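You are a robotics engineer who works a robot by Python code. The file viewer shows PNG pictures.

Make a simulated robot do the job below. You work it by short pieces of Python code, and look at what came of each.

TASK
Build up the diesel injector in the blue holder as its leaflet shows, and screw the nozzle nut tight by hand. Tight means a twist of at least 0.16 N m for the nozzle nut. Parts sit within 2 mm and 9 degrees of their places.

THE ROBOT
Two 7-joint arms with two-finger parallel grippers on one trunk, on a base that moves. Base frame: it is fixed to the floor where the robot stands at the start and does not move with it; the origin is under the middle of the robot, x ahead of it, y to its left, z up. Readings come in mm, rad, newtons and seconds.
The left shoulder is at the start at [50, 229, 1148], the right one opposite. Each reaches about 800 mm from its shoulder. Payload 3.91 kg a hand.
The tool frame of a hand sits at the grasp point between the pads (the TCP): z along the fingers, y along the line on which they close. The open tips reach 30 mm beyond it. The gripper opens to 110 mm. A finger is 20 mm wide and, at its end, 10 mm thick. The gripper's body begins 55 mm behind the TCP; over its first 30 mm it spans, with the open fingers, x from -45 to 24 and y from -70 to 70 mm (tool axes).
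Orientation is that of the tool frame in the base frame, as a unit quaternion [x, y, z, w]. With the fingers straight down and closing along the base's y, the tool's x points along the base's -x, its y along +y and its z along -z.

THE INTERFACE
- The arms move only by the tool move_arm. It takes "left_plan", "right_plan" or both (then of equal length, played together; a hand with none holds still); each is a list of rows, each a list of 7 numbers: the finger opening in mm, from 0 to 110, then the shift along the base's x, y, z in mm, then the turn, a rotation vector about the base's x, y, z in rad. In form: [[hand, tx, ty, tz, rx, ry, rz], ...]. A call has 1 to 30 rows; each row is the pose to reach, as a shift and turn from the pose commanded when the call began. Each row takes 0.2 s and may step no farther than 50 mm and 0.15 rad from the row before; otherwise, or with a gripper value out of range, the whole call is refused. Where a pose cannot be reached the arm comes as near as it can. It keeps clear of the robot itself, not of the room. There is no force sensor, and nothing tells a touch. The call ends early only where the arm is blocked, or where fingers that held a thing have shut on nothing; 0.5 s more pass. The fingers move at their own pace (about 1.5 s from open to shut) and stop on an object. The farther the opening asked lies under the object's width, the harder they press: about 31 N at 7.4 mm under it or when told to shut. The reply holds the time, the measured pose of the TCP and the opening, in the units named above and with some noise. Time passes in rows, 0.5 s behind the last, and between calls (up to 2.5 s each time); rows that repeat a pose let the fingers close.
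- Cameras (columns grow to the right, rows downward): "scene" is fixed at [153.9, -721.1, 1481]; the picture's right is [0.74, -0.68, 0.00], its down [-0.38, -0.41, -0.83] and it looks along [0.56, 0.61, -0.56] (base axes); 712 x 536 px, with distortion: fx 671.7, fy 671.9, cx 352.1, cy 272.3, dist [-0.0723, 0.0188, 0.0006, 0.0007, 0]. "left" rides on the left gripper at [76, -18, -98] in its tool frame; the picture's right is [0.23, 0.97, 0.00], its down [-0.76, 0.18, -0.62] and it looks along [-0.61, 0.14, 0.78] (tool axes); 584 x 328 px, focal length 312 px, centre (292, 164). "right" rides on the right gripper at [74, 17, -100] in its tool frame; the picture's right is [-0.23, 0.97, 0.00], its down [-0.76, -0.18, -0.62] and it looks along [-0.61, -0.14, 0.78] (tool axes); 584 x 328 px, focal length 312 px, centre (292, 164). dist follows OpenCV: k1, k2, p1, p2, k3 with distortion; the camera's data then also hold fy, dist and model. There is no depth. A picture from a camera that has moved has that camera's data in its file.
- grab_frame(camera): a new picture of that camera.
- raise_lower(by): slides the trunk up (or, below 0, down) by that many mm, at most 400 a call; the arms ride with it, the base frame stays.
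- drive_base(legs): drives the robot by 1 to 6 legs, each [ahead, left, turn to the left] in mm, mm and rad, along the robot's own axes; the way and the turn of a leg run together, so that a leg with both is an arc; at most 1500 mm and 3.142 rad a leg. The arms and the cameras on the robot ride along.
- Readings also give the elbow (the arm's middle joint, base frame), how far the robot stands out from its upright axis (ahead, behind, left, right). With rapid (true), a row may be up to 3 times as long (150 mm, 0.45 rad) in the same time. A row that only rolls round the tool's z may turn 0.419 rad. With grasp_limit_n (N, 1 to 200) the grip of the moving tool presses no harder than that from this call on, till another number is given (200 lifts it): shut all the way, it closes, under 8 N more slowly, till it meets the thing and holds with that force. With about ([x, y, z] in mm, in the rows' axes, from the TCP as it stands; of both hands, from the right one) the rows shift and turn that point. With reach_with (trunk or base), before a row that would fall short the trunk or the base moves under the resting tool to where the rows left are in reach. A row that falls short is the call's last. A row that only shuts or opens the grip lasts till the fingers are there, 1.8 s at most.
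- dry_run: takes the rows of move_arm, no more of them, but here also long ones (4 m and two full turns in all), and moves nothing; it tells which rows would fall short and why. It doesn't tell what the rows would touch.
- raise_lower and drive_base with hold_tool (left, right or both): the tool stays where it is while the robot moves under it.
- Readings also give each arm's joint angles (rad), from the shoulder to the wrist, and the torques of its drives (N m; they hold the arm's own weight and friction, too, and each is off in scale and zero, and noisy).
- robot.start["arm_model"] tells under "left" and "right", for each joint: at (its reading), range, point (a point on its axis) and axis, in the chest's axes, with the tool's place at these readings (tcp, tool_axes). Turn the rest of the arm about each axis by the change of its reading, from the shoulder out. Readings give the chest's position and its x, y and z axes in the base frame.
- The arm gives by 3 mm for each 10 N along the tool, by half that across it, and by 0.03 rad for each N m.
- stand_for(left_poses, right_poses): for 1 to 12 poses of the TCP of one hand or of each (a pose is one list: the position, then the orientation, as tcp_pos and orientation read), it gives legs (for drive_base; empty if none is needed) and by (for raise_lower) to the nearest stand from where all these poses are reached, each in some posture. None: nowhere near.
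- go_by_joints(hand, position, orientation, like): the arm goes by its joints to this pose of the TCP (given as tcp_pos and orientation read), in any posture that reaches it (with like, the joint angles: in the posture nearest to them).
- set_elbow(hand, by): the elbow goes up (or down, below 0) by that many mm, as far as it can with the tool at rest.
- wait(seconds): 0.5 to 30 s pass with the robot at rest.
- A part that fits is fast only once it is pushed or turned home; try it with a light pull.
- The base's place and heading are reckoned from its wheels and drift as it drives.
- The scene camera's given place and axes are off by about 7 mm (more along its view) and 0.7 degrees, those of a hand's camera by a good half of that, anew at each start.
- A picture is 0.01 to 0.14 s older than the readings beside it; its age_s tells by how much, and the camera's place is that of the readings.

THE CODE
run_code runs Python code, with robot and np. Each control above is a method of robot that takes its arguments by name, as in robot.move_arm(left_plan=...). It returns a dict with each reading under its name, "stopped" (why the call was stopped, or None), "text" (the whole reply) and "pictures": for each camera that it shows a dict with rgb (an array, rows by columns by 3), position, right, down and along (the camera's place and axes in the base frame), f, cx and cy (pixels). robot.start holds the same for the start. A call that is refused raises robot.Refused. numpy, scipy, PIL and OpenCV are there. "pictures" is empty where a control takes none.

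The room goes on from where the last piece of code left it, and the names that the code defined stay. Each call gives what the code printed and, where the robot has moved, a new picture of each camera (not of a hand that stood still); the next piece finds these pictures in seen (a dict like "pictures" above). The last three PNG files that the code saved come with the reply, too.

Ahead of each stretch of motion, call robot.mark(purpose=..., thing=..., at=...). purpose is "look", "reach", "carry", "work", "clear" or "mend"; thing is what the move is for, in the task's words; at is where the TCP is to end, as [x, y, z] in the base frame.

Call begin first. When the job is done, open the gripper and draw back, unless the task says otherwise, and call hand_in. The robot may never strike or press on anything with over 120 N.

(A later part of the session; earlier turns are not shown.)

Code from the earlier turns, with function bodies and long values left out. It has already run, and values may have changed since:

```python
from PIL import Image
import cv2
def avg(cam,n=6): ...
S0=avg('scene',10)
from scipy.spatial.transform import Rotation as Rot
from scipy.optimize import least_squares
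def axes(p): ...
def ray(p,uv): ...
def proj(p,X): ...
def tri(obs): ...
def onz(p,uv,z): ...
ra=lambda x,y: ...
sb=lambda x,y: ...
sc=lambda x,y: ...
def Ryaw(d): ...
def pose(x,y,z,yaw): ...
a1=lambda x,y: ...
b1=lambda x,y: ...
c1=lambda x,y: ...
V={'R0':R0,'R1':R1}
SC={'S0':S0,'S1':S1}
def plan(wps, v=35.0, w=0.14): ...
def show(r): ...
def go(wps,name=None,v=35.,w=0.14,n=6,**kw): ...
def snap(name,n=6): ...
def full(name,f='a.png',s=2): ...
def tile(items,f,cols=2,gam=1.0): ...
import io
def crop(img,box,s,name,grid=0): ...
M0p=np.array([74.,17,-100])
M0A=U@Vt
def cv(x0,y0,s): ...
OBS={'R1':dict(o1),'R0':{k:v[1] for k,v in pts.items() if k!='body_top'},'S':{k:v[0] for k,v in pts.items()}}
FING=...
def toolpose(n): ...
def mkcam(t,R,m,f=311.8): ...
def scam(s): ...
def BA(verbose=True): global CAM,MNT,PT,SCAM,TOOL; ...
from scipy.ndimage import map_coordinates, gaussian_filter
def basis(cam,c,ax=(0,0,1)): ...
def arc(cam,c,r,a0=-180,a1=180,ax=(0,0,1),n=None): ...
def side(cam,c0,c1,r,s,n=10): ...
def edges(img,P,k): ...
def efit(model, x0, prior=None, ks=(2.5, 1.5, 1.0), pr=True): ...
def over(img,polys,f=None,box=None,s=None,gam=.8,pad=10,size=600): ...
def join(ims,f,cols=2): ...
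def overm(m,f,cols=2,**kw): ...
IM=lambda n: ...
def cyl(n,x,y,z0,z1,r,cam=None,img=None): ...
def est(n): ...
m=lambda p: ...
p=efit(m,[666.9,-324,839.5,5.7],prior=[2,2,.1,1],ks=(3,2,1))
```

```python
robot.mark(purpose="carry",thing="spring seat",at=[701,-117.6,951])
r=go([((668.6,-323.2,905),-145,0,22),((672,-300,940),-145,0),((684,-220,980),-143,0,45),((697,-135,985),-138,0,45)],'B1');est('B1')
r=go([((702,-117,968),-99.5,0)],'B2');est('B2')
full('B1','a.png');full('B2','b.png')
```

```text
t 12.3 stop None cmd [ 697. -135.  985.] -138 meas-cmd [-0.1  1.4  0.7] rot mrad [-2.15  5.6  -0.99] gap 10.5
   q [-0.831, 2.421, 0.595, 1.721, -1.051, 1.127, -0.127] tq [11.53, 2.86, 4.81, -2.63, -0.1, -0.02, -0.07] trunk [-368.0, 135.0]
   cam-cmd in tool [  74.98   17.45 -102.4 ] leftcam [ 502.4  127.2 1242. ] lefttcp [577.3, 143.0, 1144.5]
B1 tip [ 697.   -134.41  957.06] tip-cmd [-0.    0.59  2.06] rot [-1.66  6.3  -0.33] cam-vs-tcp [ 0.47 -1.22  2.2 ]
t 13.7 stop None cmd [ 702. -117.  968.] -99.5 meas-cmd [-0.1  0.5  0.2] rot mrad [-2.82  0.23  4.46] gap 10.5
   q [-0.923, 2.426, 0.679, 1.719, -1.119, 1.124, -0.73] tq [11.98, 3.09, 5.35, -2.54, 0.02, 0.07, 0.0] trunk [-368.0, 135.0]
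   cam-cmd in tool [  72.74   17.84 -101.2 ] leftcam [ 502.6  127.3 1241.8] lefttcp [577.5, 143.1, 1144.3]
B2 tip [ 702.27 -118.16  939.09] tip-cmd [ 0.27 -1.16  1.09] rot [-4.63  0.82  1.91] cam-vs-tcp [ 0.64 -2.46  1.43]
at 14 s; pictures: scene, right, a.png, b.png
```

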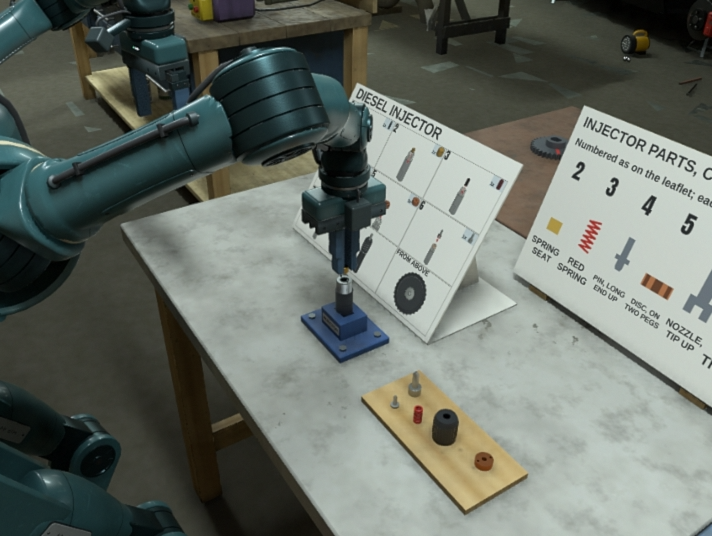

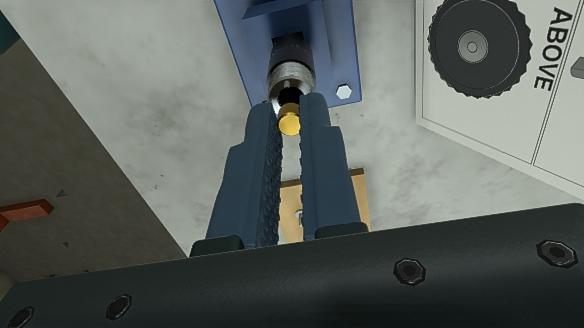

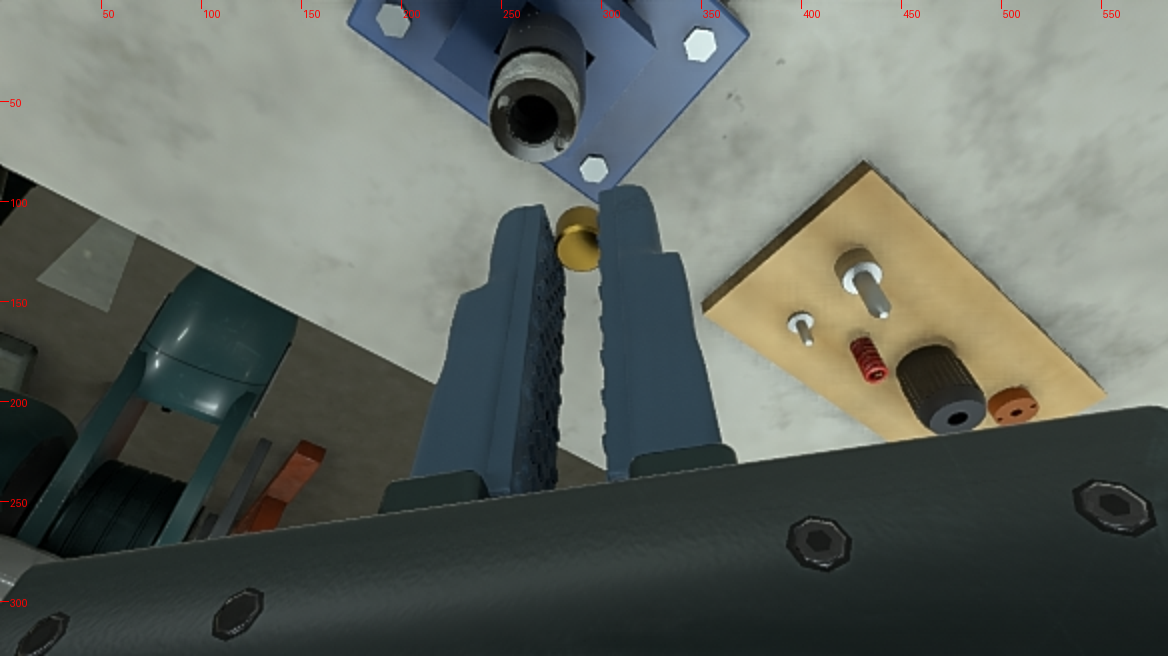

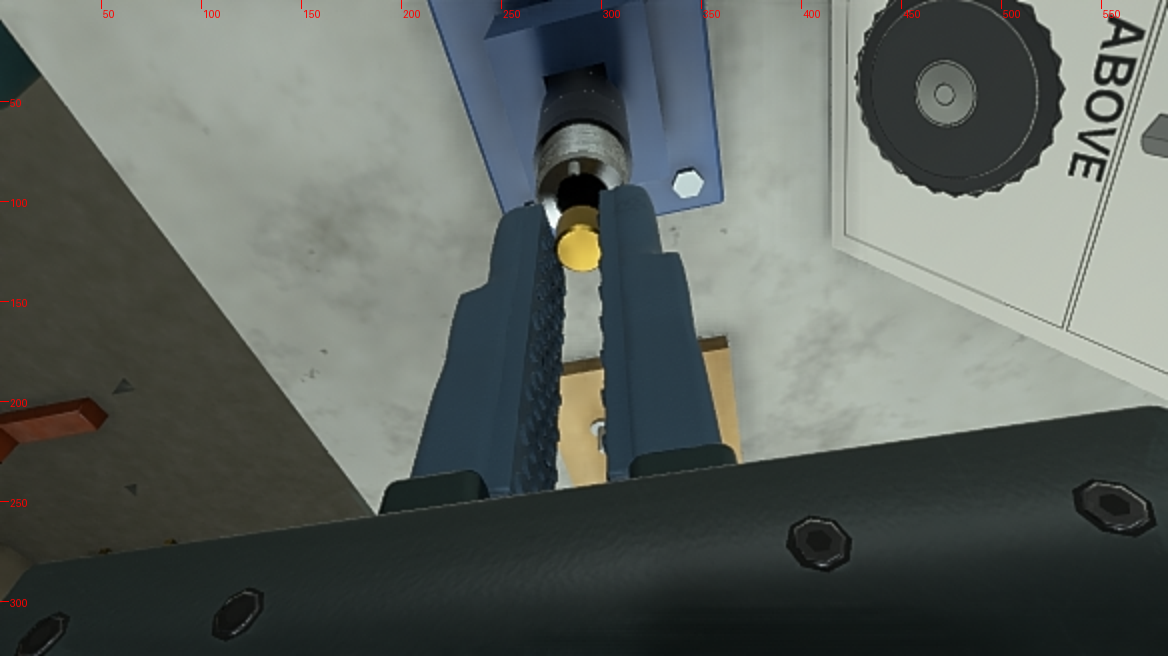

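```python
G=lambda i,g=.7:255*(np.clip(i,0,255)/255.)**g
crop(G(V['B1']['rgb']),(225,0,315,95),11,'a.png',10)
crop(G(V['B2']['rgb']),(250,50,330,145),11,'b.png',10)
crop(G(SC['B2']['rgb']),(320,250,370,305),18,'c.png',10)
```

```text
at 14 s; pictures: a.png, b.png, c.png
```

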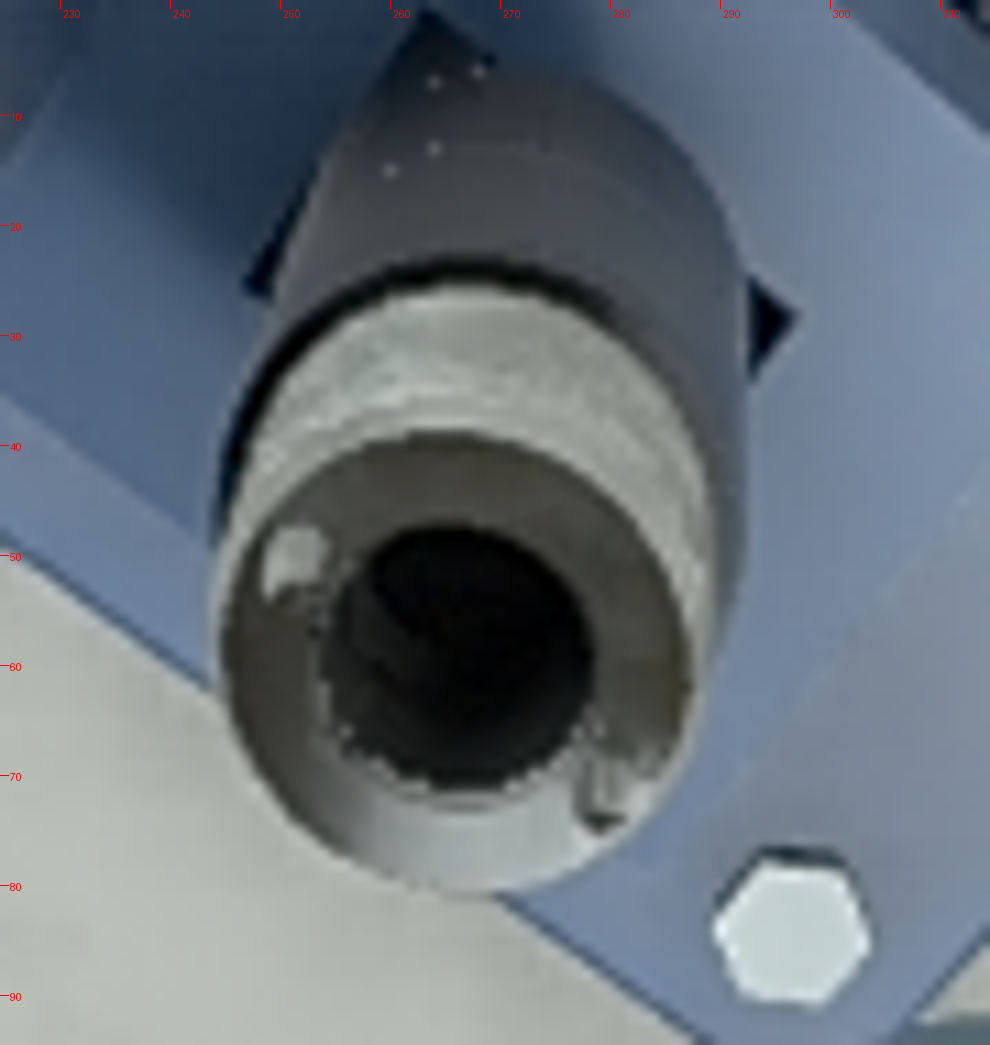

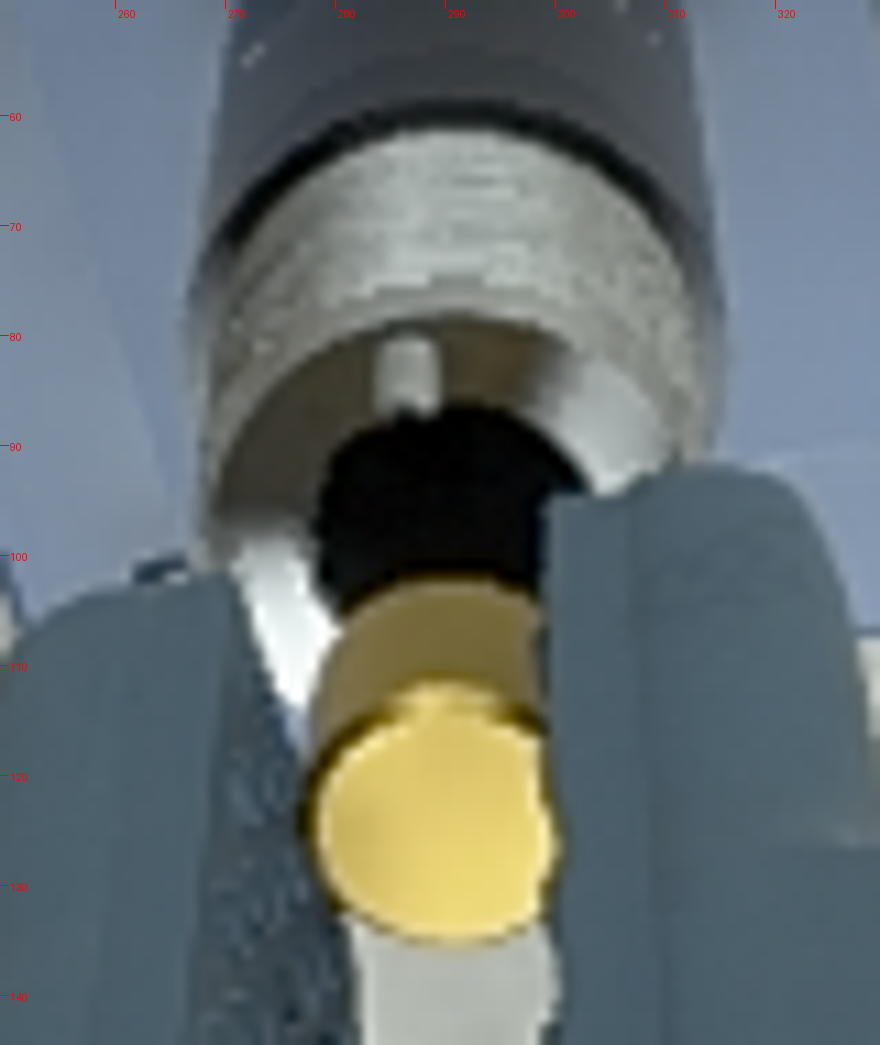

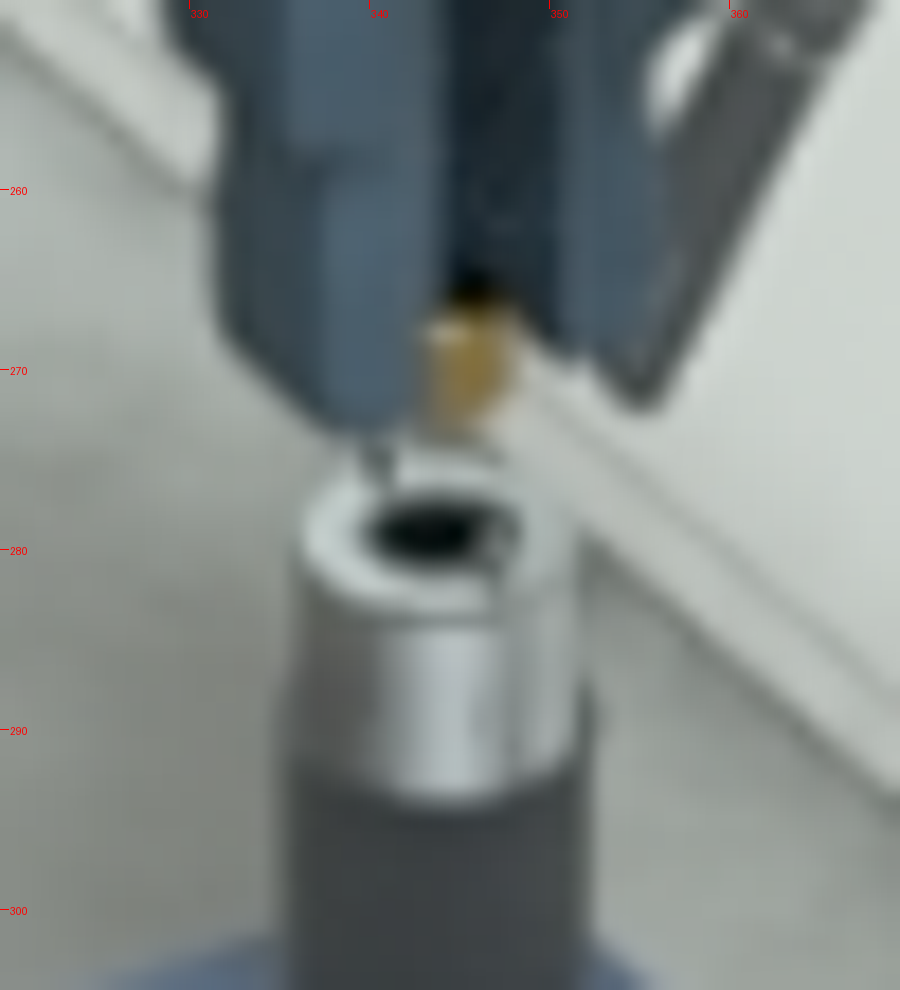

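```python
import time
ZT=821.5
def onzv(p,uv,z):
    uv=np.atleast_2d(uv)
    if 'dist' in p:
        K=np.array([[p['f'],0,p['cx']],[0,p.get('fy',p['f']),p['cy']],[0,0,1]]);xy=cv2.undistortPoints(uv[:,None].astype(float),K,np.array(p['dist'],float))[:,0]
    else: xy=(uv-[p['cx'],p['cy']])/p['f']
    d=np.c_[xy,np.ones(len(xy))]@axes(p);o=p['position'];return o+d*((z-o[2])/d[:,2])[:,None]
GX,GY=np.meshgrid(np.arange(440,960.),np.arange(-560,150.))
lf0=onz(SCAM,(428,344),ZT);lf1=onz(SCAM,(293,228),ZT);lb=onz(SCAM,(516,304),ZT)-lf0
o,d=ray(SCAM,(522,164));e=(lf1-lf0);t=((lf0-o)@e)/(d@e);lt=o+t*d-lf0;print(lf0,lf1,lb,lt)
def box(c,r,z0,z1): return [[c[0]+r*np.cos(a),c[1]+r*np.sin(a),z] for a in np.arange(8)*np.pi/4 for z in (z0,z1)]
hy=(PT['bolt_nl']-PT['bolt_nr']);hy/=np.linalg.norm(hy)
OCC=[[q+w for q in (lf0,lf1) for w in (0*lb,lb,lt)],[[*PT[k][:2],z] for k in PT if k.startswith('bd_') for z in (ZT,830)],
 [[*(PT[k]+hy*s)[:2],z] for k in ('pl_nr','pl_fr') for s in (0,120) for z in (ZT,836)],box((701,-117.6),40,830,865),box((701,-117.6),18,830,975),box(PT['nut_top'],18,830,870),box(PT['noz_tip'],9,830,870)]
ORT={}
def ortho(n):
    c=CAM[n];I=IM(n);g=I.mean(2)
    ch=(I.max(2)-I.min(2))/np.maximum(g,1);ok=((g>75)&(ch<.2)&(I[...,2]<I[...,1]+2)).astype(np.uint8)
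    for oc in OCC:
        oc=np.array(oc,float);oc=np.vstack([a+(b-a)*t for a in oc for b in oc for t in np.linspace(0,1,12)])
        cc=(oc-c['position'])@axes(c).T;oc=oc[cc[:,2]>20]
        if len(oc)>2: cv2.fillConvexPoly(ok,cv2.convexHull(np.clip(proj(c,oc),-9000,9000).astype(np.int32)),0)
    ok=cv2.erode(ok,np.ones((7,7),np.uint8),borderValue=0)
    X=np.c_[GX.ravel(),GY.ravel(),np.full(GX.size,ZT)];uv=proj(c,X).reshape(*GX.shape,2).astype(np.float32)
    dep=((X-c['position'])@c['along']).reshape(GX.shape)
    uv=np.clip(uv,-10,2000)
    O=map_coordinates(np.log(g+5),[uv[...,1],uv[...,0]],order=3,mode='nearest');M=(cv2.remap(ok,uv[...,0],uv[...,1],cv2.INTER_NEAREST)>0)&(dep>30)&(GX>525+.17*GY)
    Mf=M.astype(float);b=lambda s:gaussian_filter(O*Mf,s)/np.maximum(gaussian_filter(Mf,s),1e-3)
    dist=np.linalg.norm(X-c['position'],axis=1).reshape(GX.shape);resl=dep/c['f']*np.sqrt(dist/(c['position'][2]-ZT))
    ORT[n]=(b(1.6)-b(5),cv2.erode(M.astype(np.uint8),np.ones((9,9),np.uint8))>0,resl,c,ZT)
PAIRS={}
def match(a,b,h=15):
    A,Ma,ra_,ca,za=ORT[a];B,Mb,rb,cb,zb=ORT[b];M=Ma&Mb;out=[]
    for i in range(h+5,A.shape[0]-h-5,20):
        for j in range(h+5,A.shape[1]-h-5,20):
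            m=M[i-h:i+h+1,j-h:j+h+1]
            if m.mean()<.85 or max(ra_[i,j],rb[i,j])>2.3: continue
            yy,xx=np.nonzero(m);yy=yy+i-h;xx=xx+j-h;T=A[yy,xx];d=np.zeros(2)
            gx=(A[yy,xx+1]-A[yy,xx-1])/2;gy=(A[yy+1,xx]-A[yy-1,xx])/2
            J=np.c_[gx,gy,T,np.ones(len(T))];Ji=np.linalg.pinv(J)
            for it in range(12):
                W=map_coordinates(B,[yy+d[1],xx+d[0]],order=1);s=Ji@W
                d-=np.clip(s[:2]/max(s[2],.4),-1,1)
            cc=np.corrcoef(W,T)[0,1]
            if cc<.88 or abs(d).max()>6: continue
            sg=(W-J@s).std()/s[2];C=np.linalg.inv(J.T@J)[:2,:2]*sg**2*30+np.eye(2)*(.05**2)*(ra_[i,j]**2+rb[i,j]**2)
            out.append((proj(ca,[GX[i,j],GY[i,j],za]),proj(cb,[GX[i,j]+d[0],GY[i,j]+d[1],zb]),np.linalg.inv(np.linalg.cholesky(C))))
    if len(out)>3: PAIRS[(a,b)]=tuple(np.array(v) for v in zip(*out))
    return len(out)
t=time.time()
ns=['S','R0','R1','A1','A2','A3','A4','B1','B2']
for n in ns: ortho(n)
print({(a,b):match(a,b) for i,a in enumerate(ns) for b in ns[i+1:]},time.time()-t)
join([Image.fromarray(np.clip(128+ORT[n][0]*4000*ORT[n][1],0,255).astype(np.uint8)).convert('RGB').resize((312,426)) for n in ns if n!='A4'],'a.png',4)
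```

```text
[ 776.49 -226.38  821.5 ] [837.17 185.18 821.5 ] [185.33 -27.97   0.  ] [145.07 -21.39 263.22]
{('S', 'R0'): 65, ('S', 'R1'): 101, ('S', 'A1'): 89, ('S', 'A2'): 35, ('S', 'A3'): 15, ('S', 'A4'): 16, ('S', 'B1'): 24, ('S', 'B2'): 53, ('R0', 'R1'): 35, ('R0', 'A1'): 38, ('R0', 'A2'): 32, ('R0', 'A3'): 17, ('R0', 'A4'): 17, ('R0', 'B1'): 21, ('R0', 'B2'): 9, ('R1', 'A1'): 47, ('R1', 'A2'): 13, ('R1', 'A3'): 2, ('R1', 'A4'): 2, ('R1', 'B1'): 25, ('R1', 'B2'): 24, ('A1', 'A2'): 7, ('A1', 'A3'): 4, ('A1', 'A4'): 6, ('A1', 'B1'): 10, ('A1', 'B2'): 5, ('A2', 'A3'): 16, ('A2', 'A4'): 14, ('A2', 'B1'): 0, ('A2', 'B2'): 12, ('A3', 'A4'): 19, ('A3', 'B1'): 2, ('A3', 'B2'): 4, ('A4', 'B1'): 2, ('A4', 'B2'): 4, ('B1', 'B2'): 24} 2.2683157920837402
at 14 s; pictures: a.png
```

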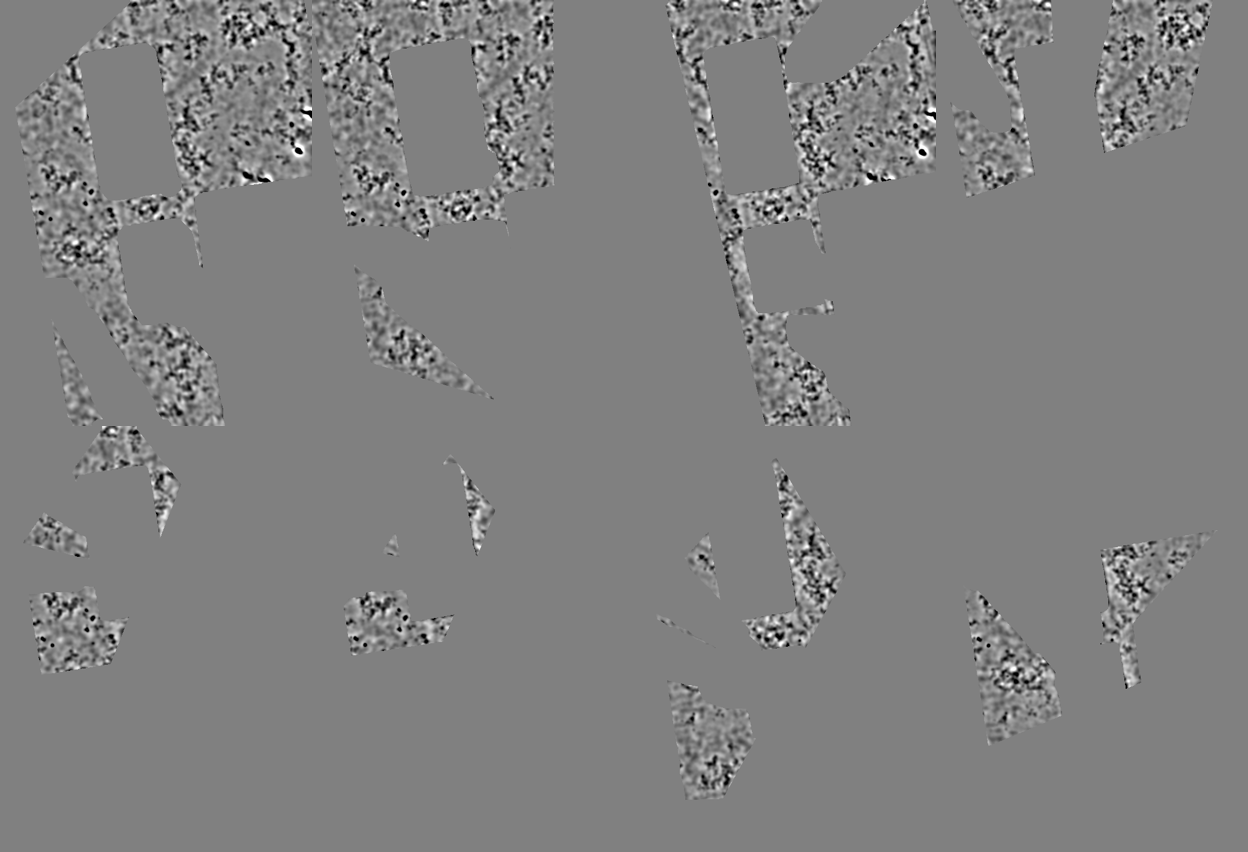

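```python
def circ_obs(n,X,r,ks=(3,2,1.2)):
    c=CAM[n];m=lambda p:[(IM(n),arc(c,(p[0],p[1],X[2]),p[2]))]
    p=efit(m,[X[0],X[1],r],prior=[3,3,.3],ks=ks,pr=False);return tuple(proj(c,(p[0],p[1],X[2])))
def blob(n,uv,rad,sign=1):
    g=IM(n).mean(2)*sign;x,y=int(round(uv[0])),int(round(uv[1]));y0=max(y-rad,0);P=g[y0:y+rad+1,x-rad:x+rad+1]
    Z=cv2.resize(P,None,fx=8,fy=8,interpolation=cv2.INTER_CUBIC);c=np.median(g[y-1:y+2,x-1:x+2]);bg=np.median(np.r_[P[0],P[-1],P[:,0],P[:,-1]])
    nl,L=cv2.connectedComponents((Z>(c+bg)/2).astype(np.uint8));yy,xx=np.nonzero(L==L[(y-y0)*8+4,rad*8+4])
    return (x-rad+(xx.mean()+.5)/8-.5,y0+(yy.mean()+.5)/8-.5)
OBS['B1']={'bolt_nr':blob('B1',(297,84),11),'bolt_fr':blob('B1',(350,22),12),'bolt_nl':blob('B1',(196,10),13),'nut_top':blob('B1',(479,209),8,-1)}
OBS['B2']={'bolt_fr':blob('B2',(344,91),11)}
for k in ('bolt_nr','bolt_fr','bolt_nl','bolt_fl'): OBS['R1'][k]=blob('R1',OBS['R1'][k],6)
for n in ('A3','A4'):
    OBS[n]={'disc_top':blob(n,proj(CAM[n],PT['disc_top']),9,-1)}
OBS['A3']['spring_top']=circ_obs('A3',PT['spring_top'],3.9)
OBS['B1']['body_top']=circ_obs('B1',PT['body_top'],10.9)
OBS['R1']['body_top']=circ_obs('R1',PT['body_top'],11,(1.5,1));
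print(OBS['B1'],OBS['A3'],OBS['A4'])
INTR=np.array([311.8,291.5,163.5])
def mkcam(t,R,m,K=None):
    K=INTR if K is None else K
    A=(R@Rot.from_rotvec(m[3:6]).as_matrix()@M0A.T).T
    return {'position':t+R@(M0p+m[:3]),'right':A[0],'down':A[1],'along':A[2],'f':K[0],'cx':K[1],'cy':K[2]}
def BA(verbose=True):
    global MNT,PT,SCAM,ZT,INTR
    views=[n for n in OBS if n!='S']
    names=sorted({k for o in OBS.values() for k in o if sum(k in oo for oo in OBS.values())>1})
    X0=[tri([(CAM[n],o[k]) for n,o in OBS.items() if k in o])[0] for k in names]
    TP={n:toolpose(n) for n in views};B=19
    def unpack(x):
        m=x[:6];w,e=x[6:8];s=x[8:14];cams={'S':scam(s)};T={};cams['S']['f']*=x[18];cams['S']['fy']*=x[18]
        for i,n in enumerate(views):
            d=x[B+6*i:B+6+6*i];t,R=TP[n];T[n]=(t+d[:3],Rot.from_rotvec(d[3:]).as_matrix()@R,d);cams[n]=mkcam(T[n][0],T[n][1],m,x[15:18])
        return m,w,e,s,cams,T,dict(zip(names,x[B+6*len(views):].reshape(-1,3)))
    def res(x,rep=False):
        m,w,e,s,cams,T,Pt=unpack(x);r=[m[:3]/4,m[3:]/.007,[(w-10)/.7,e/.7],s[:3]/10,s[3:]/.012,(x[15:19]-[311.8,291.5,163.5,1])/[2,1,1,.006]]
        for n in views:
            t,R,d=T[n];k=8 if n=='R0' else 1
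            r+=[d[:3]/.8/k,d[3:]/.0015/min(k,2),(t-V[n]['rd']['right_tcp_pos'])/.8/k,(Rot.from_matrix(R)*Rot.from_quat(V[n]['rd']['right_orientation']).inv()).as_rotvec()/.002/min(k,2)]
        for n,o in OBS.items():
            ks=[k for k in o if k in Pt]
            d=np.zeros((1,2))
            if ks: d=np.atleast_2d(proj(cams[n],[Pt[k] for k in ks]))-np.array([o[k] for k in ks]); r.append(d.ravel()/.25)
            if rep and n in T: print(n,'rms',round(float(np.sqrt((d**2).mean())),2),'vs cam',T[n][2]*[1,1,1,1e3,1e3,1e3],'vs tcp',T[n][0]-V[n]['rd']['right_tcp_pos'],'vs cmd',(T[n][0]-V[n]['cmd']['p'],(Rot.from_matrix(T[n][1])*Ryaw(V[n]['cmd']['yaw']).inv()).as_rotvec()*1e3) if 'cmd' in V[n] else '',[(k,dd.round(1).tolist()) for k,dd in zip(ks,d) if abs(dd).max()>.7])
        pr=[np.einsum('nij,nj->ni',W,(onzv(cams[a],ua,x[14])-onzv(cams[b],ub,x[14]))[:,:2]).ravel()/1.5 for (a,b),(ua,ub,W) in PAIRS.items() if a in cams and b in cams];r+=pr
        if rep: print('pairs mad',np.median(abs(np.concatenate(pr))))
        c=mkcam(np.zeros(3),np.eye(3),m,x[15:18])
        d=proj(c,[[sx*w,sy*(gp/2+e),30] for gp,sx,sy,uv in FING])-np.array([f[3] for f in FING]); r.append(d.ravel()/.4)
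        zs=np.array([Pt[k][2] for k in Pt if k.startswith('bd_')]); r.append((zs-zs.mean())/.2)
        zs=np.array([Pt[k][2] for k in Pt if k.startswith('bolt_')]); r.append((zs-zs.mean())/.1)
        zs=np.array([Pt[k][2] for k in ('h1','h2','disc_top')]); r.append((zs-zs.mean())/.05)
        return np.concatenate([np.ravel(a) for a in r])
    x0=np.r_[MNT,10,0,np.zeros(6),ZT,INTR,1,np.zeros(6*len(views)),np.ravel(X0)]
    sol=least_squares(res,x0,x_scale='jac',loss='soft_l1',f_scale=1.5,max_nfev=25)
    m,w,e,s,C,T,PT=unpack(sol.x);CAM.update(C);TOOL.update(T);MNT=m;SCAM=CAM['S'];ZT=sol.x[14];INTR=sol.x[15:18]
    sd=np.sqrt(np.diag(np.linalg.inv(sol.jac.T@sol.jac)))
    if verbose:
        res(sol.x,True);print('mount',m*[1,1,1,1e3,1e3,1e3],'sd',sd[:6]*[1,1,1,1e3,1e3,1e3],'w,e',w,e,'scene',s*[1,1,1,1e3,1e3,1e3],'zt,K',sol.x[14:19]*[1,1,1,1,1000],sd[14:19])
        for k,sg in zip(names,sd[B+6*len(views):].reshape(-1,3)): print(k,PT[k],sg)
t=time.time();BA();print(time.time()-t)
```

```text
{'bolt_nr': (np.float64(296.54287492677213), np.float64(84.55138400702988)), 'bolt_fr': (np.float64(349.8536944377462), np.float64(22.261911220962944)), 'bolt_nl': (np.float64(196.0137571340429), np.float64(9.937962748727442)), 'nut_top': (np.float64(478.3960201793722), np.float64(208.89990082787168)), 'body_top': (np.float64(265.96471439542483), np.float64(60.64144242530493))} {'disc_top': (np.float64(457.24189574688796), np.float64(198.25103734439836)), 'spring_top': (np.float64(279.0644452455771), np.float64(175.7421711057133))} {'disc_top': (np.float64(464.5063236738703), np.float64(210.35151645383104))}
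R1 rms 0.16 vs cam [-1.12  1.44 -0.16  0.53 -0.52 -0.41] vs tcp [ 0.99 -0.98  0.24] vs cmd  []
R0 rms 0.37 vs cam [ 5.03  0.82 -1.42  0.24  0.49 -2.17] vs tcp [ 5.62 -1.04 -1.05] vs cmd  [('seat_top', [0.2, 0.9]), ('pl_nr', [0.8, 0.2])]
A1 rms 0.18 vs cam [-0.21 -0.35 -0.13 -0.26  0.84  0.5 ] vs tcp [ 1.1  -0.68 -0.21] vs cmd (array([-0.1 , -1.98, -0.41]), array([-0.98,  3.51,  1.35])) []
A2 rms 0.26 vs cam [ 0.02  1.23 -0.5   0.25  0.75 -0.19] vs tcp [ 1.35 -0.18  0.71] vs cmd (array([-0.85, -0.58,  0.11]), array([ 3.05,  2.09, -6.35])) [('spring_top', [0.1, 1.0])]
B1 rms 0.11 vs cam [ 0.01  0.33 -1.46 -1.97 -1.05 -1.31] vs tcp [ 0.48 -0.9   0.73] vs cmd (array([0.38, 0.5 , 1.43]), array([-3.35,  5.64, -1.27])) []
B2 rms 0.01 vs cam [-0.95  1.86 -0.96  2.35 -1.13  0.75] vs tcp [-0.32 -0.6   0.47] vs cmd (array([-0.42, -0.1 ,  0.67]), array([-3.3 ,  0.01,  1.22])) []
A3 rms 0.58 vs cam [-0.11  0.83  0.2   0.19  0.47  1.41] vs tcp [-0.09 -0.39  0.55] vs cmd (array([-1.29, -0.79,  0.35]), array([ 3.23,  2.4 , -2.76])) [('spring_top', [-0.2, -1.1])]
A4 rms 0.15 vs cam [-0.77  0.22 -0.17  3.06  0.07  2.32] vs tcp [-0.2  -0.53  0.21] vs cmd (array([-0.6 , -0.73,  0.91]), array([ 2.73,  2.5 , -1.96])) []
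pairs mad 0.2739528838315085
mount [-4.32  0.71  8.51  6.16 -6.84  3.93] sd [0.31 0.16 0.45 0.69 1.73 1.51] w,e 9.5399593652999 0.9959948336726141 scene [ 4.47 -4.58  2.15 -7.34 -7.63  5.36] zt,K [820.47 311.93 291.47 163.52 998.71] [0.56 0.66 0.11 0.54 0.  ]
bd_far_left [ 717.49 -262.17  830.21] [0.46 0.43 0.61]
bd_far_right [ 680.96 -478.77  830.14] [0.48 0.63 0.58]
bd_near_left [ 619.55 -245.55  830.  ] [0.37 0.34 0.59]
bd_near_right [ 582.58 -461.95  830.2 ] [0.55 0.61 0.59]
body_top [ 701.56 -117.82  920.31] [0.37 0.42 0.54]
bolt_fr [ 724.54 -168.27  836.12] [0.34 0.4  0.57]
bolt_nl [678.78 -67.2  836.12] [0.42 0.53 0.57]
bolt_nr [ 663.37 -157.93  836.1 ] [0.36 0.4  0.57]
disc_top [ 651.41 -432.58  839.39] [0.43 0.52 0.55]
h1 [ 643.3  -429.24  839.41] [0.45 0.53 0.55]
h2 [ 659.36 -436.05  839.4 ] [0.45 0.54 0.55]
noz_tip [ 678.33 -289.83  869.19] [0.32 0.33 0.6 ]
nut_top [ 647.69 -370.72  868.32] [0.4  0.44 0.56]
pin_col [ 640.14 -289.48  833.53] [0.38 0.33 0.75]
pin_tip [ 640.08 -289.54  847.87] [0.35 0.33 0.63]
pl_fr [ 735.4  -183.05  830.45] [0.76 0.49 0.9 ]
pl_nr [ 648.89 -168.83  829.44] [0.54 0.51 0.98]
seat_top [ 667.13 -323.9   839.5 ] [0.34 0.36 0.63]
spring_top [ 642.61 -328.92  853.91] [0.37 0.36 0.62]
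5.13994836807251
at 14 s; pictures: none, as the robot has not moved
```

```python
def bodym(p):
    x,y,z,rt,rb,zs,rs,zb,rbk=p;o=[]
    for n,a,b in (('B1',180,75),('B2',60,None),('R1',180,180)):
        o.append((IM(n),arc(CAM[n],(x,y,z),rt,-a,a)))
        if b: o.append((IM(n),arc(CAM[n],(x,y,z),rb,-b,b)))
        o.append((IM(n),arc(CAM[n],(x,y,zs),rs,-55,55)))
    o.append((IM('B2'),arc(CAM['B2'],(x,y,z),rb,-50,110)))
    o.append((IM('S'),arc(SCAM,(x,y,zs),rs,-60,60)))
    for n in ('S','B2'):
        for s in (1,-1): o.append((IM(n),side(CAM[n],(x,y,875),(x,y,899),rbk,s)))
    return o
BP=efit(bodym,[701.5,-117.8,920.3,11,6.3,903,11.5,900,12.5],prior=[3]*9);overm(bodym(BP),'a.png',2,size=550,pad=5)
def incam(): return mkcam(np.zeros(3),np.eye(3),MNT)
def seatm(p,n='B2'):
    x,y,z,r,h=p;c=CAM[n];i=IM(n)
    return [(i,arc(c,(x,y,z-h+.5),r,-40,70)),(i,arc(c,(x,y,z),r-.5,70,280)),(SC[n]['rgb'],side(SCAM,(x,y,z-h),(x,y,z-5),r,1,6)),(SC[n]['rgb'],arc(SCAM,(x,y,z-h+.3),r,10,80))]
p=efit(seatm,[702,-117,944,5.75,10],prior=[2,2,1,.2,.2]);overm(seatm(p),'b.png',2,size=550,pad=5)
t,R,_=TOOL['B2'];print('in hand (top)',R.T@(p[:3]-t));t,R,_=TOOL['A4'];print('at pick',R.T@(PT['seat_top']-t))
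uv=proj(CAM['B2'],p[:3]);X=onz(CAM['A4'],uv,840);print(X,R.T@(X-t))
```

```text
fit [ 701.55 -117.79  920.08   10.94    6.72  902.1    11.91  900.     13.39] sd [0.02 0.02 0.05 0.02 0.03 0.17 0.06 3.   0.04] mad px 0.11
fit [ 701.7  -117.35  944.68    5.75    9.97] sd [0.06 0.08 0.16 0.04 0.16] mad px 0.07
in hand (top) [-0.15  0.15 24.  ]
at pick [-0.68 -0.43 25.21]
[ 667.48 -324.23  840.  ] [-0.59  0.04 24.71]
at 14 s; pictures: a.png, b.png
```

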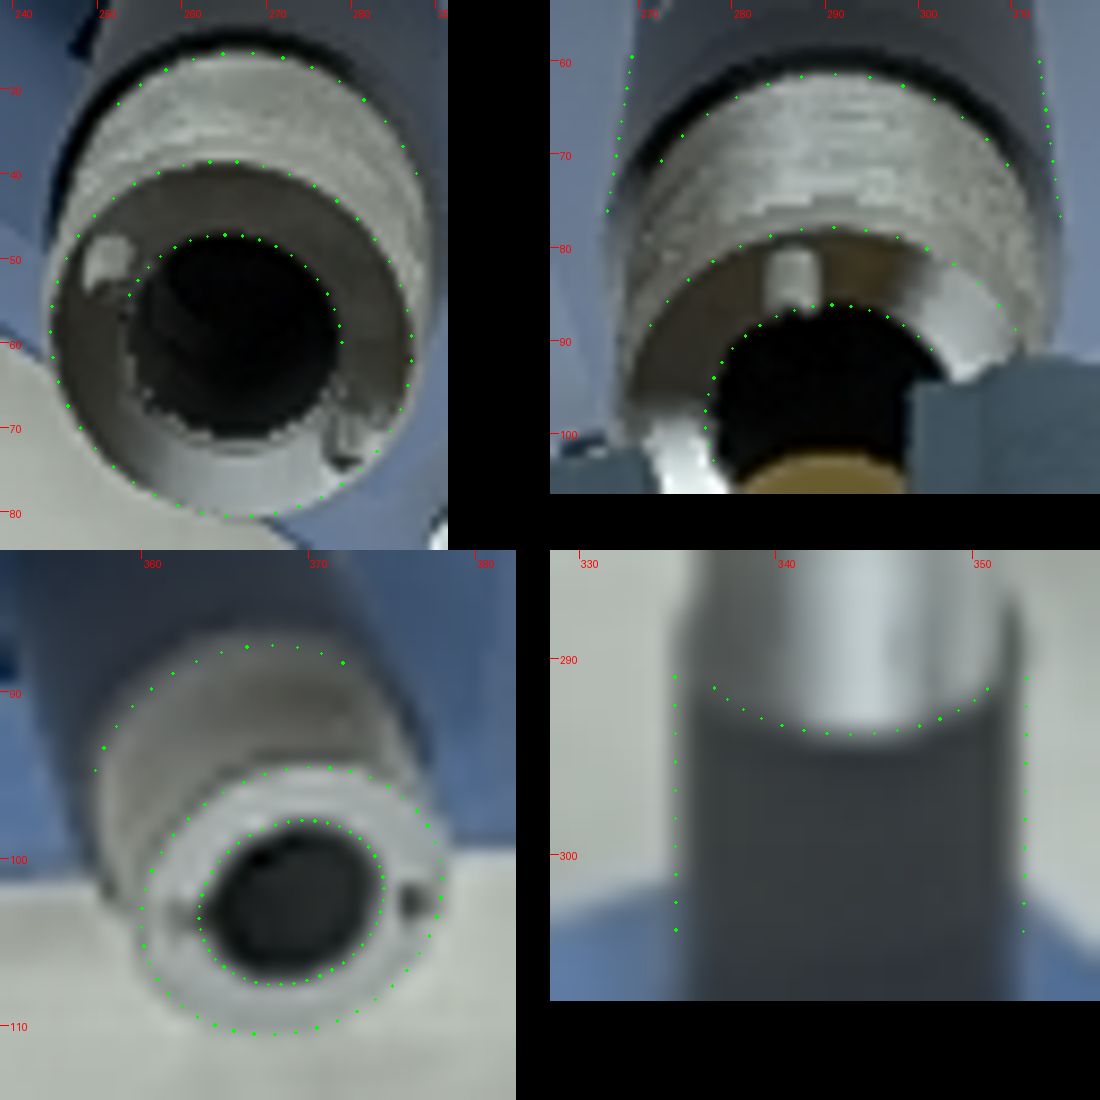

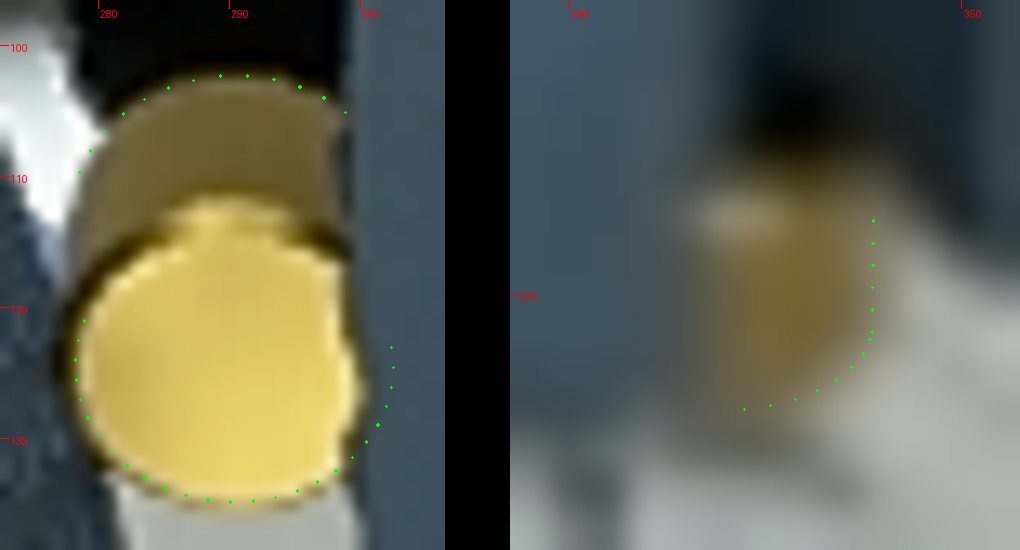

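```python
BX,BY,BZ=BP[:3]
REF=['S','R1','R0','A1','A2','B1','B2']
for n in REF: ortho(n)
def loc(n,body=False,pr=True):
    import contextlib
    with contextlib.redirect_stdout(io.StringIO()): est(n)
    ortho(n)
    for a in REF:
        if a!=n: match(a,n)
    t0,R0_,_=TOOL[n];c=V[n]['cmd'];prs=[(onzv(CAM[a],ua,ZT),ub,W) for (a,b),(ua,ub,W) in PAIRS.items() if b==n]
    def tp(x): return t0+x[:3],Rot.from_rotvec(x[3:]/1e3).as_matrix()@R0_
    def bm(cam): return [arc(cam,(BX,BY,BP[5]),BP[6],-55,55)]+[side(cam,(BX,BY,875),(BX,BY,899),13.2,s) for s in (1,-1)]
    x=np.zeros(6);E=None
    for it in range(3 if body else 1):
        def res(x):
            cam=mkcam(*tp(x),MNT);r=[x[:3]/.7,x[3:]/1.3]+[np.einsum('nij,nj->ni',W,(X-onzv(cam,ub,ZT))[:,:2]).ravel()/.8 for X,ub,W in prs]
            if E: r+=[((P-e)*N).sum(1)*w/.4 for P,(e,N,w) in zip(bm(cam),E)]
            return np.concatenate(r)
        s=least_squares(res,x,loss='soft_l1');x=s.x
        if body: E=[edges(IM(n),P,1.2) for P in bm(mkcam(*tp(x),MNT))]
    t,R=tp(x);TOOL[n]=(t,R,x);CAM[n]=mkcam(t,R,MNT);tip=t+R@[0,0,30]
    if pr: print(n,'tip',tip,'tip-cmd',tip+[0,0,30]-c['p'],'rot',(Rot.from_matrix(R)*Ryaw(c['yaw']).inv()).as_rotvec()*1e3,'corr',x,'sd',np.sqrt(np.diag(np.linalg.inv(s.jac.T@s.jac)))[:3],'n',sum(len(p[0]) for p in prs))
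    return tip
def W_(n,p): return TOOL[n][0]+TOOL[n][1]@np.array(p,float)
def T_(n,X): return TOOL[n][1].T@(np.array(X,float)-TOOL[n][0])
loc('B2',True)
r=go([((701.9,-117.2,955.5),-99.5,0,5)],'B3');loc('B3');loc('B3',True)
print('seat bottom',W_('B3',[-.35,.1,34.3]),'bore',BP[:3])
join([crop(G(V['B3']['rgb']),(255,65,325,145),8,None,10),crop(G(SC['B3']['rgb']),(325,260,365,305),14,None,10)],'a.png')
```

```text
B2 tip [ 701.57 -117.2   938.73] tip-cmd [-0.43 -0.2   0.73] rot [-3.15 -0.1   1.22] corr [-0.73  0.92 -0.36  1.48 -0.92 -0.68] sd [0.05 0.05 0.05] n 136
t 14.6 stop None cmd [ 701.9 -117.2  955.5] -99.5 meas-cmd [0.5 0.4 0.6] rot mrad [-2.82  0.23 -2.71] gap 10.5
   q [-0.948, 2.429, 0.668, 1.716, -1.131, 1.096, -0.724] tq [12.05, 3.05, 5.18, -2.55, -0.08, -0.04, 0.03] trunk [-368.0, 135.0]
   cam-cmd in tool [  72.92   17.71 -101.  ] leftcam [ 502.6  127.2 1241.8] lefttcp [577.5, 143.0, 1144.3]
B3 tip [ 702.27 -118.19  926.08] tip-cmd [ 0.37 -0.99  0.58] rot [-2.91  0.33 -2.63] corr [ 0.01 -0.12 -0.46  0.59 -0.57 -0.65] sd [0.06 0.05 0.05] n 162
B3 tip [ 702.25 -118.18  926.06] tip-cmd [ 0.35 -0.98  0.56] rot [-2.99  0.3  -2.57] corr [-0.   -0.1  -0.48  0.5  -0.6  -0.59] sd [0.05 0.04 0.04] n 162
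seat bottom [ 702.29 -118.56  921.77] bore [ 701.55 -117.79  920.08]
at 15 s; pictures: scene, right, a.png
```

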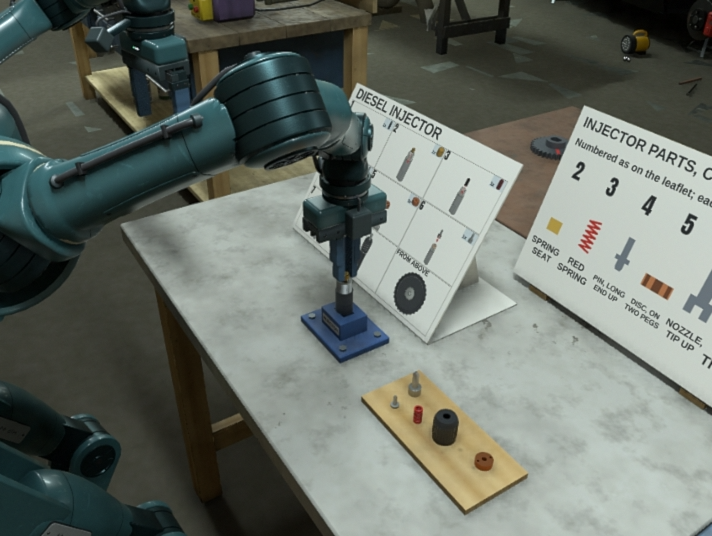

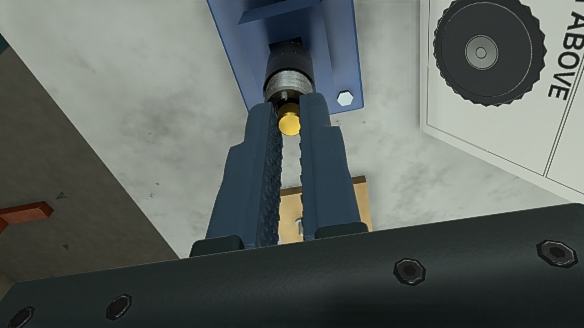

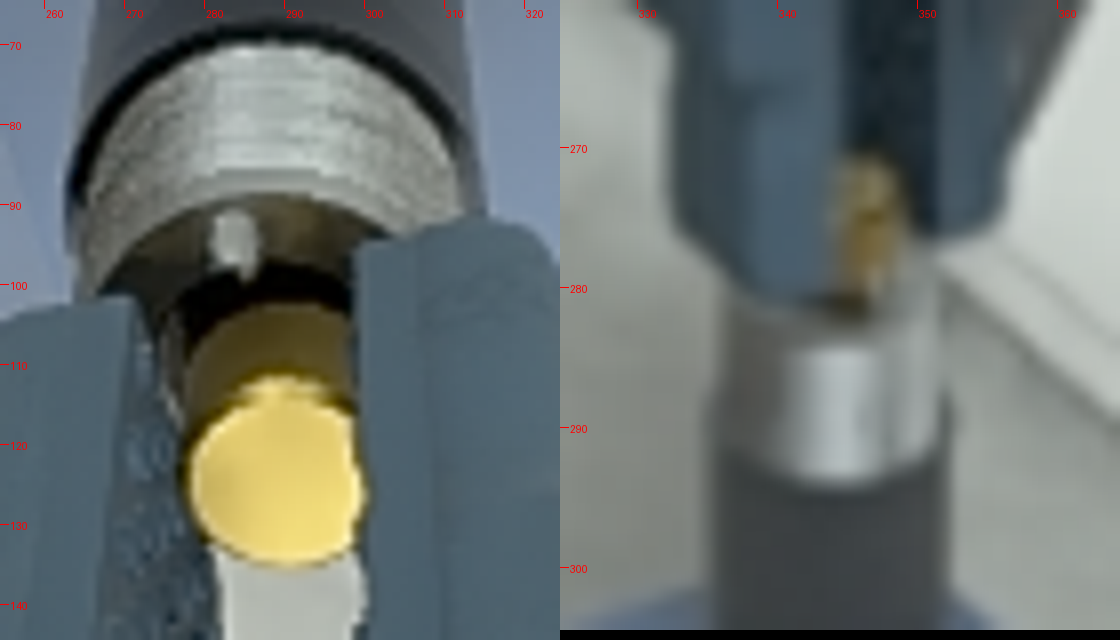

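```python
r=go([((701.2,-116.45,955.0),-99.5,0),((701.2,-116.45,950.9),-99.5,0,1.5)],'B4');loc('B4',True)
print('seat bottom',W_('B4',[-.35,.1,34.3]),'bore',BP[:3])
def look(n,f='a.png',b=(255,65,325,145),s=(325,260,365,305)):
    join([crop(G(V[n]['rgb']),b,640/(b[3]-b[1]),None,10),crop(G(SC[n]['rgb']),s,640/(s[3]-s[1]),None,10)],f)
look('B4')
```

```text
t 15.9 stop None cmd [ 701.2  -116.45  950.9 ] -99.5 meas-cmd [-0.9  -0.85  0.6 ] rot mrad [-2.82  0.23 -2.71] gap 10.5
   q [-0.953, 2.431, 0.663, 1.724, -1.14, 1.082, -0.716] tq [11.58, 1.97, 4.84, -2.21, -0.04, 0.08, 0.0] trunk [-368.0, 135.0]
   cam-cmd in tool [  73.5    17.21 -100.9 ] leftcam [ 502.6  127.3 1241.8] lefttcp [577.5, 143.1, 1144.3]
B4 tip [ 700.83 -117.34  921.71] tip-cmd [-0.37 -0.89  0.81] rot [-3.03  0.53 -3.27] corr [ 0.09 -0.01 -0.13  0.07  0.12 -0.17] sd [0.05 0.04 0.05] n 153
seat bottom [ 700.87 -117.72  917.41] bore [ 701.55 -117.79  920.08]
at 16 s; pictures: scene, right, a.png
```

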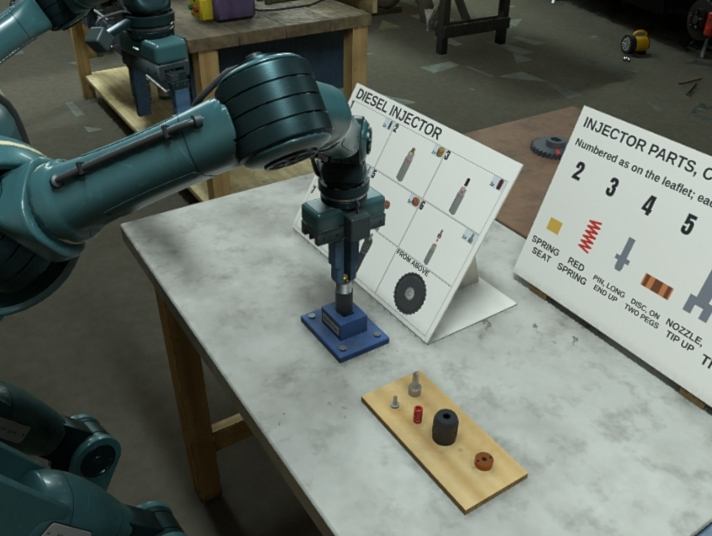

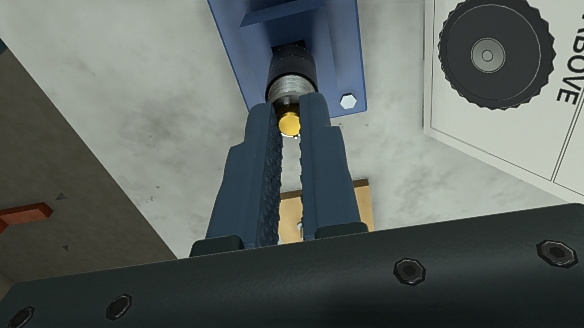

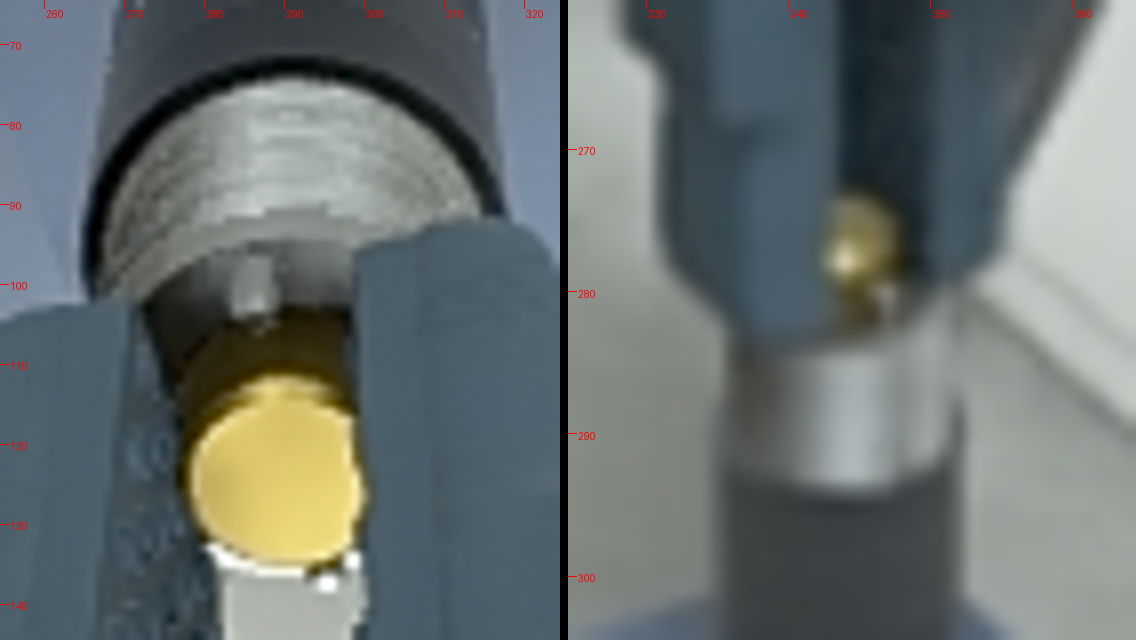

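```python
robot.mark(purpose="clear",thing="spring seat",at=[701.4,-116.5,950.3])
r=go([((701.4,-116.45,950.3),-99.5,0),((701.4,-116.45,950.3),-99.5,24)],'B5');loc('B5',True)
look('B5')
```

```text
t 16.5 stop None cmd [ 701.4  -116.45  950.3 ] -99.5 meas-cmd [-1.3  -1.05  1.  ] rot mrad [-4.11  1.76 -4.  ] gap 23.7
   q [-0.953, 2.429, 0.663, 1.724, -1.14, 1.082, -0.716] tq [11.77, 2.74, 5.17, -2.57, 0.0, 0.02, -0.03] trunk [-368.0, 135.0]
   cam-cmd in tool [  73.25   16.94 -101.3 ] leftcam [ 502.5  127.3 1241.8] lefttcp [577.4, 143.1, 1144.3]
B5 tip [ 700.47 -117.5   921.54] tip-cmd [-0.93 -1.05  1.24] rot [-2.94  0.37 -3.  ] corr [-0.1   0.02 -0.1   0.6  -0.81  0.69] sd [0.05 0.05 0.05] n 117
at 17 s; pictures: scene, right, a.png
```

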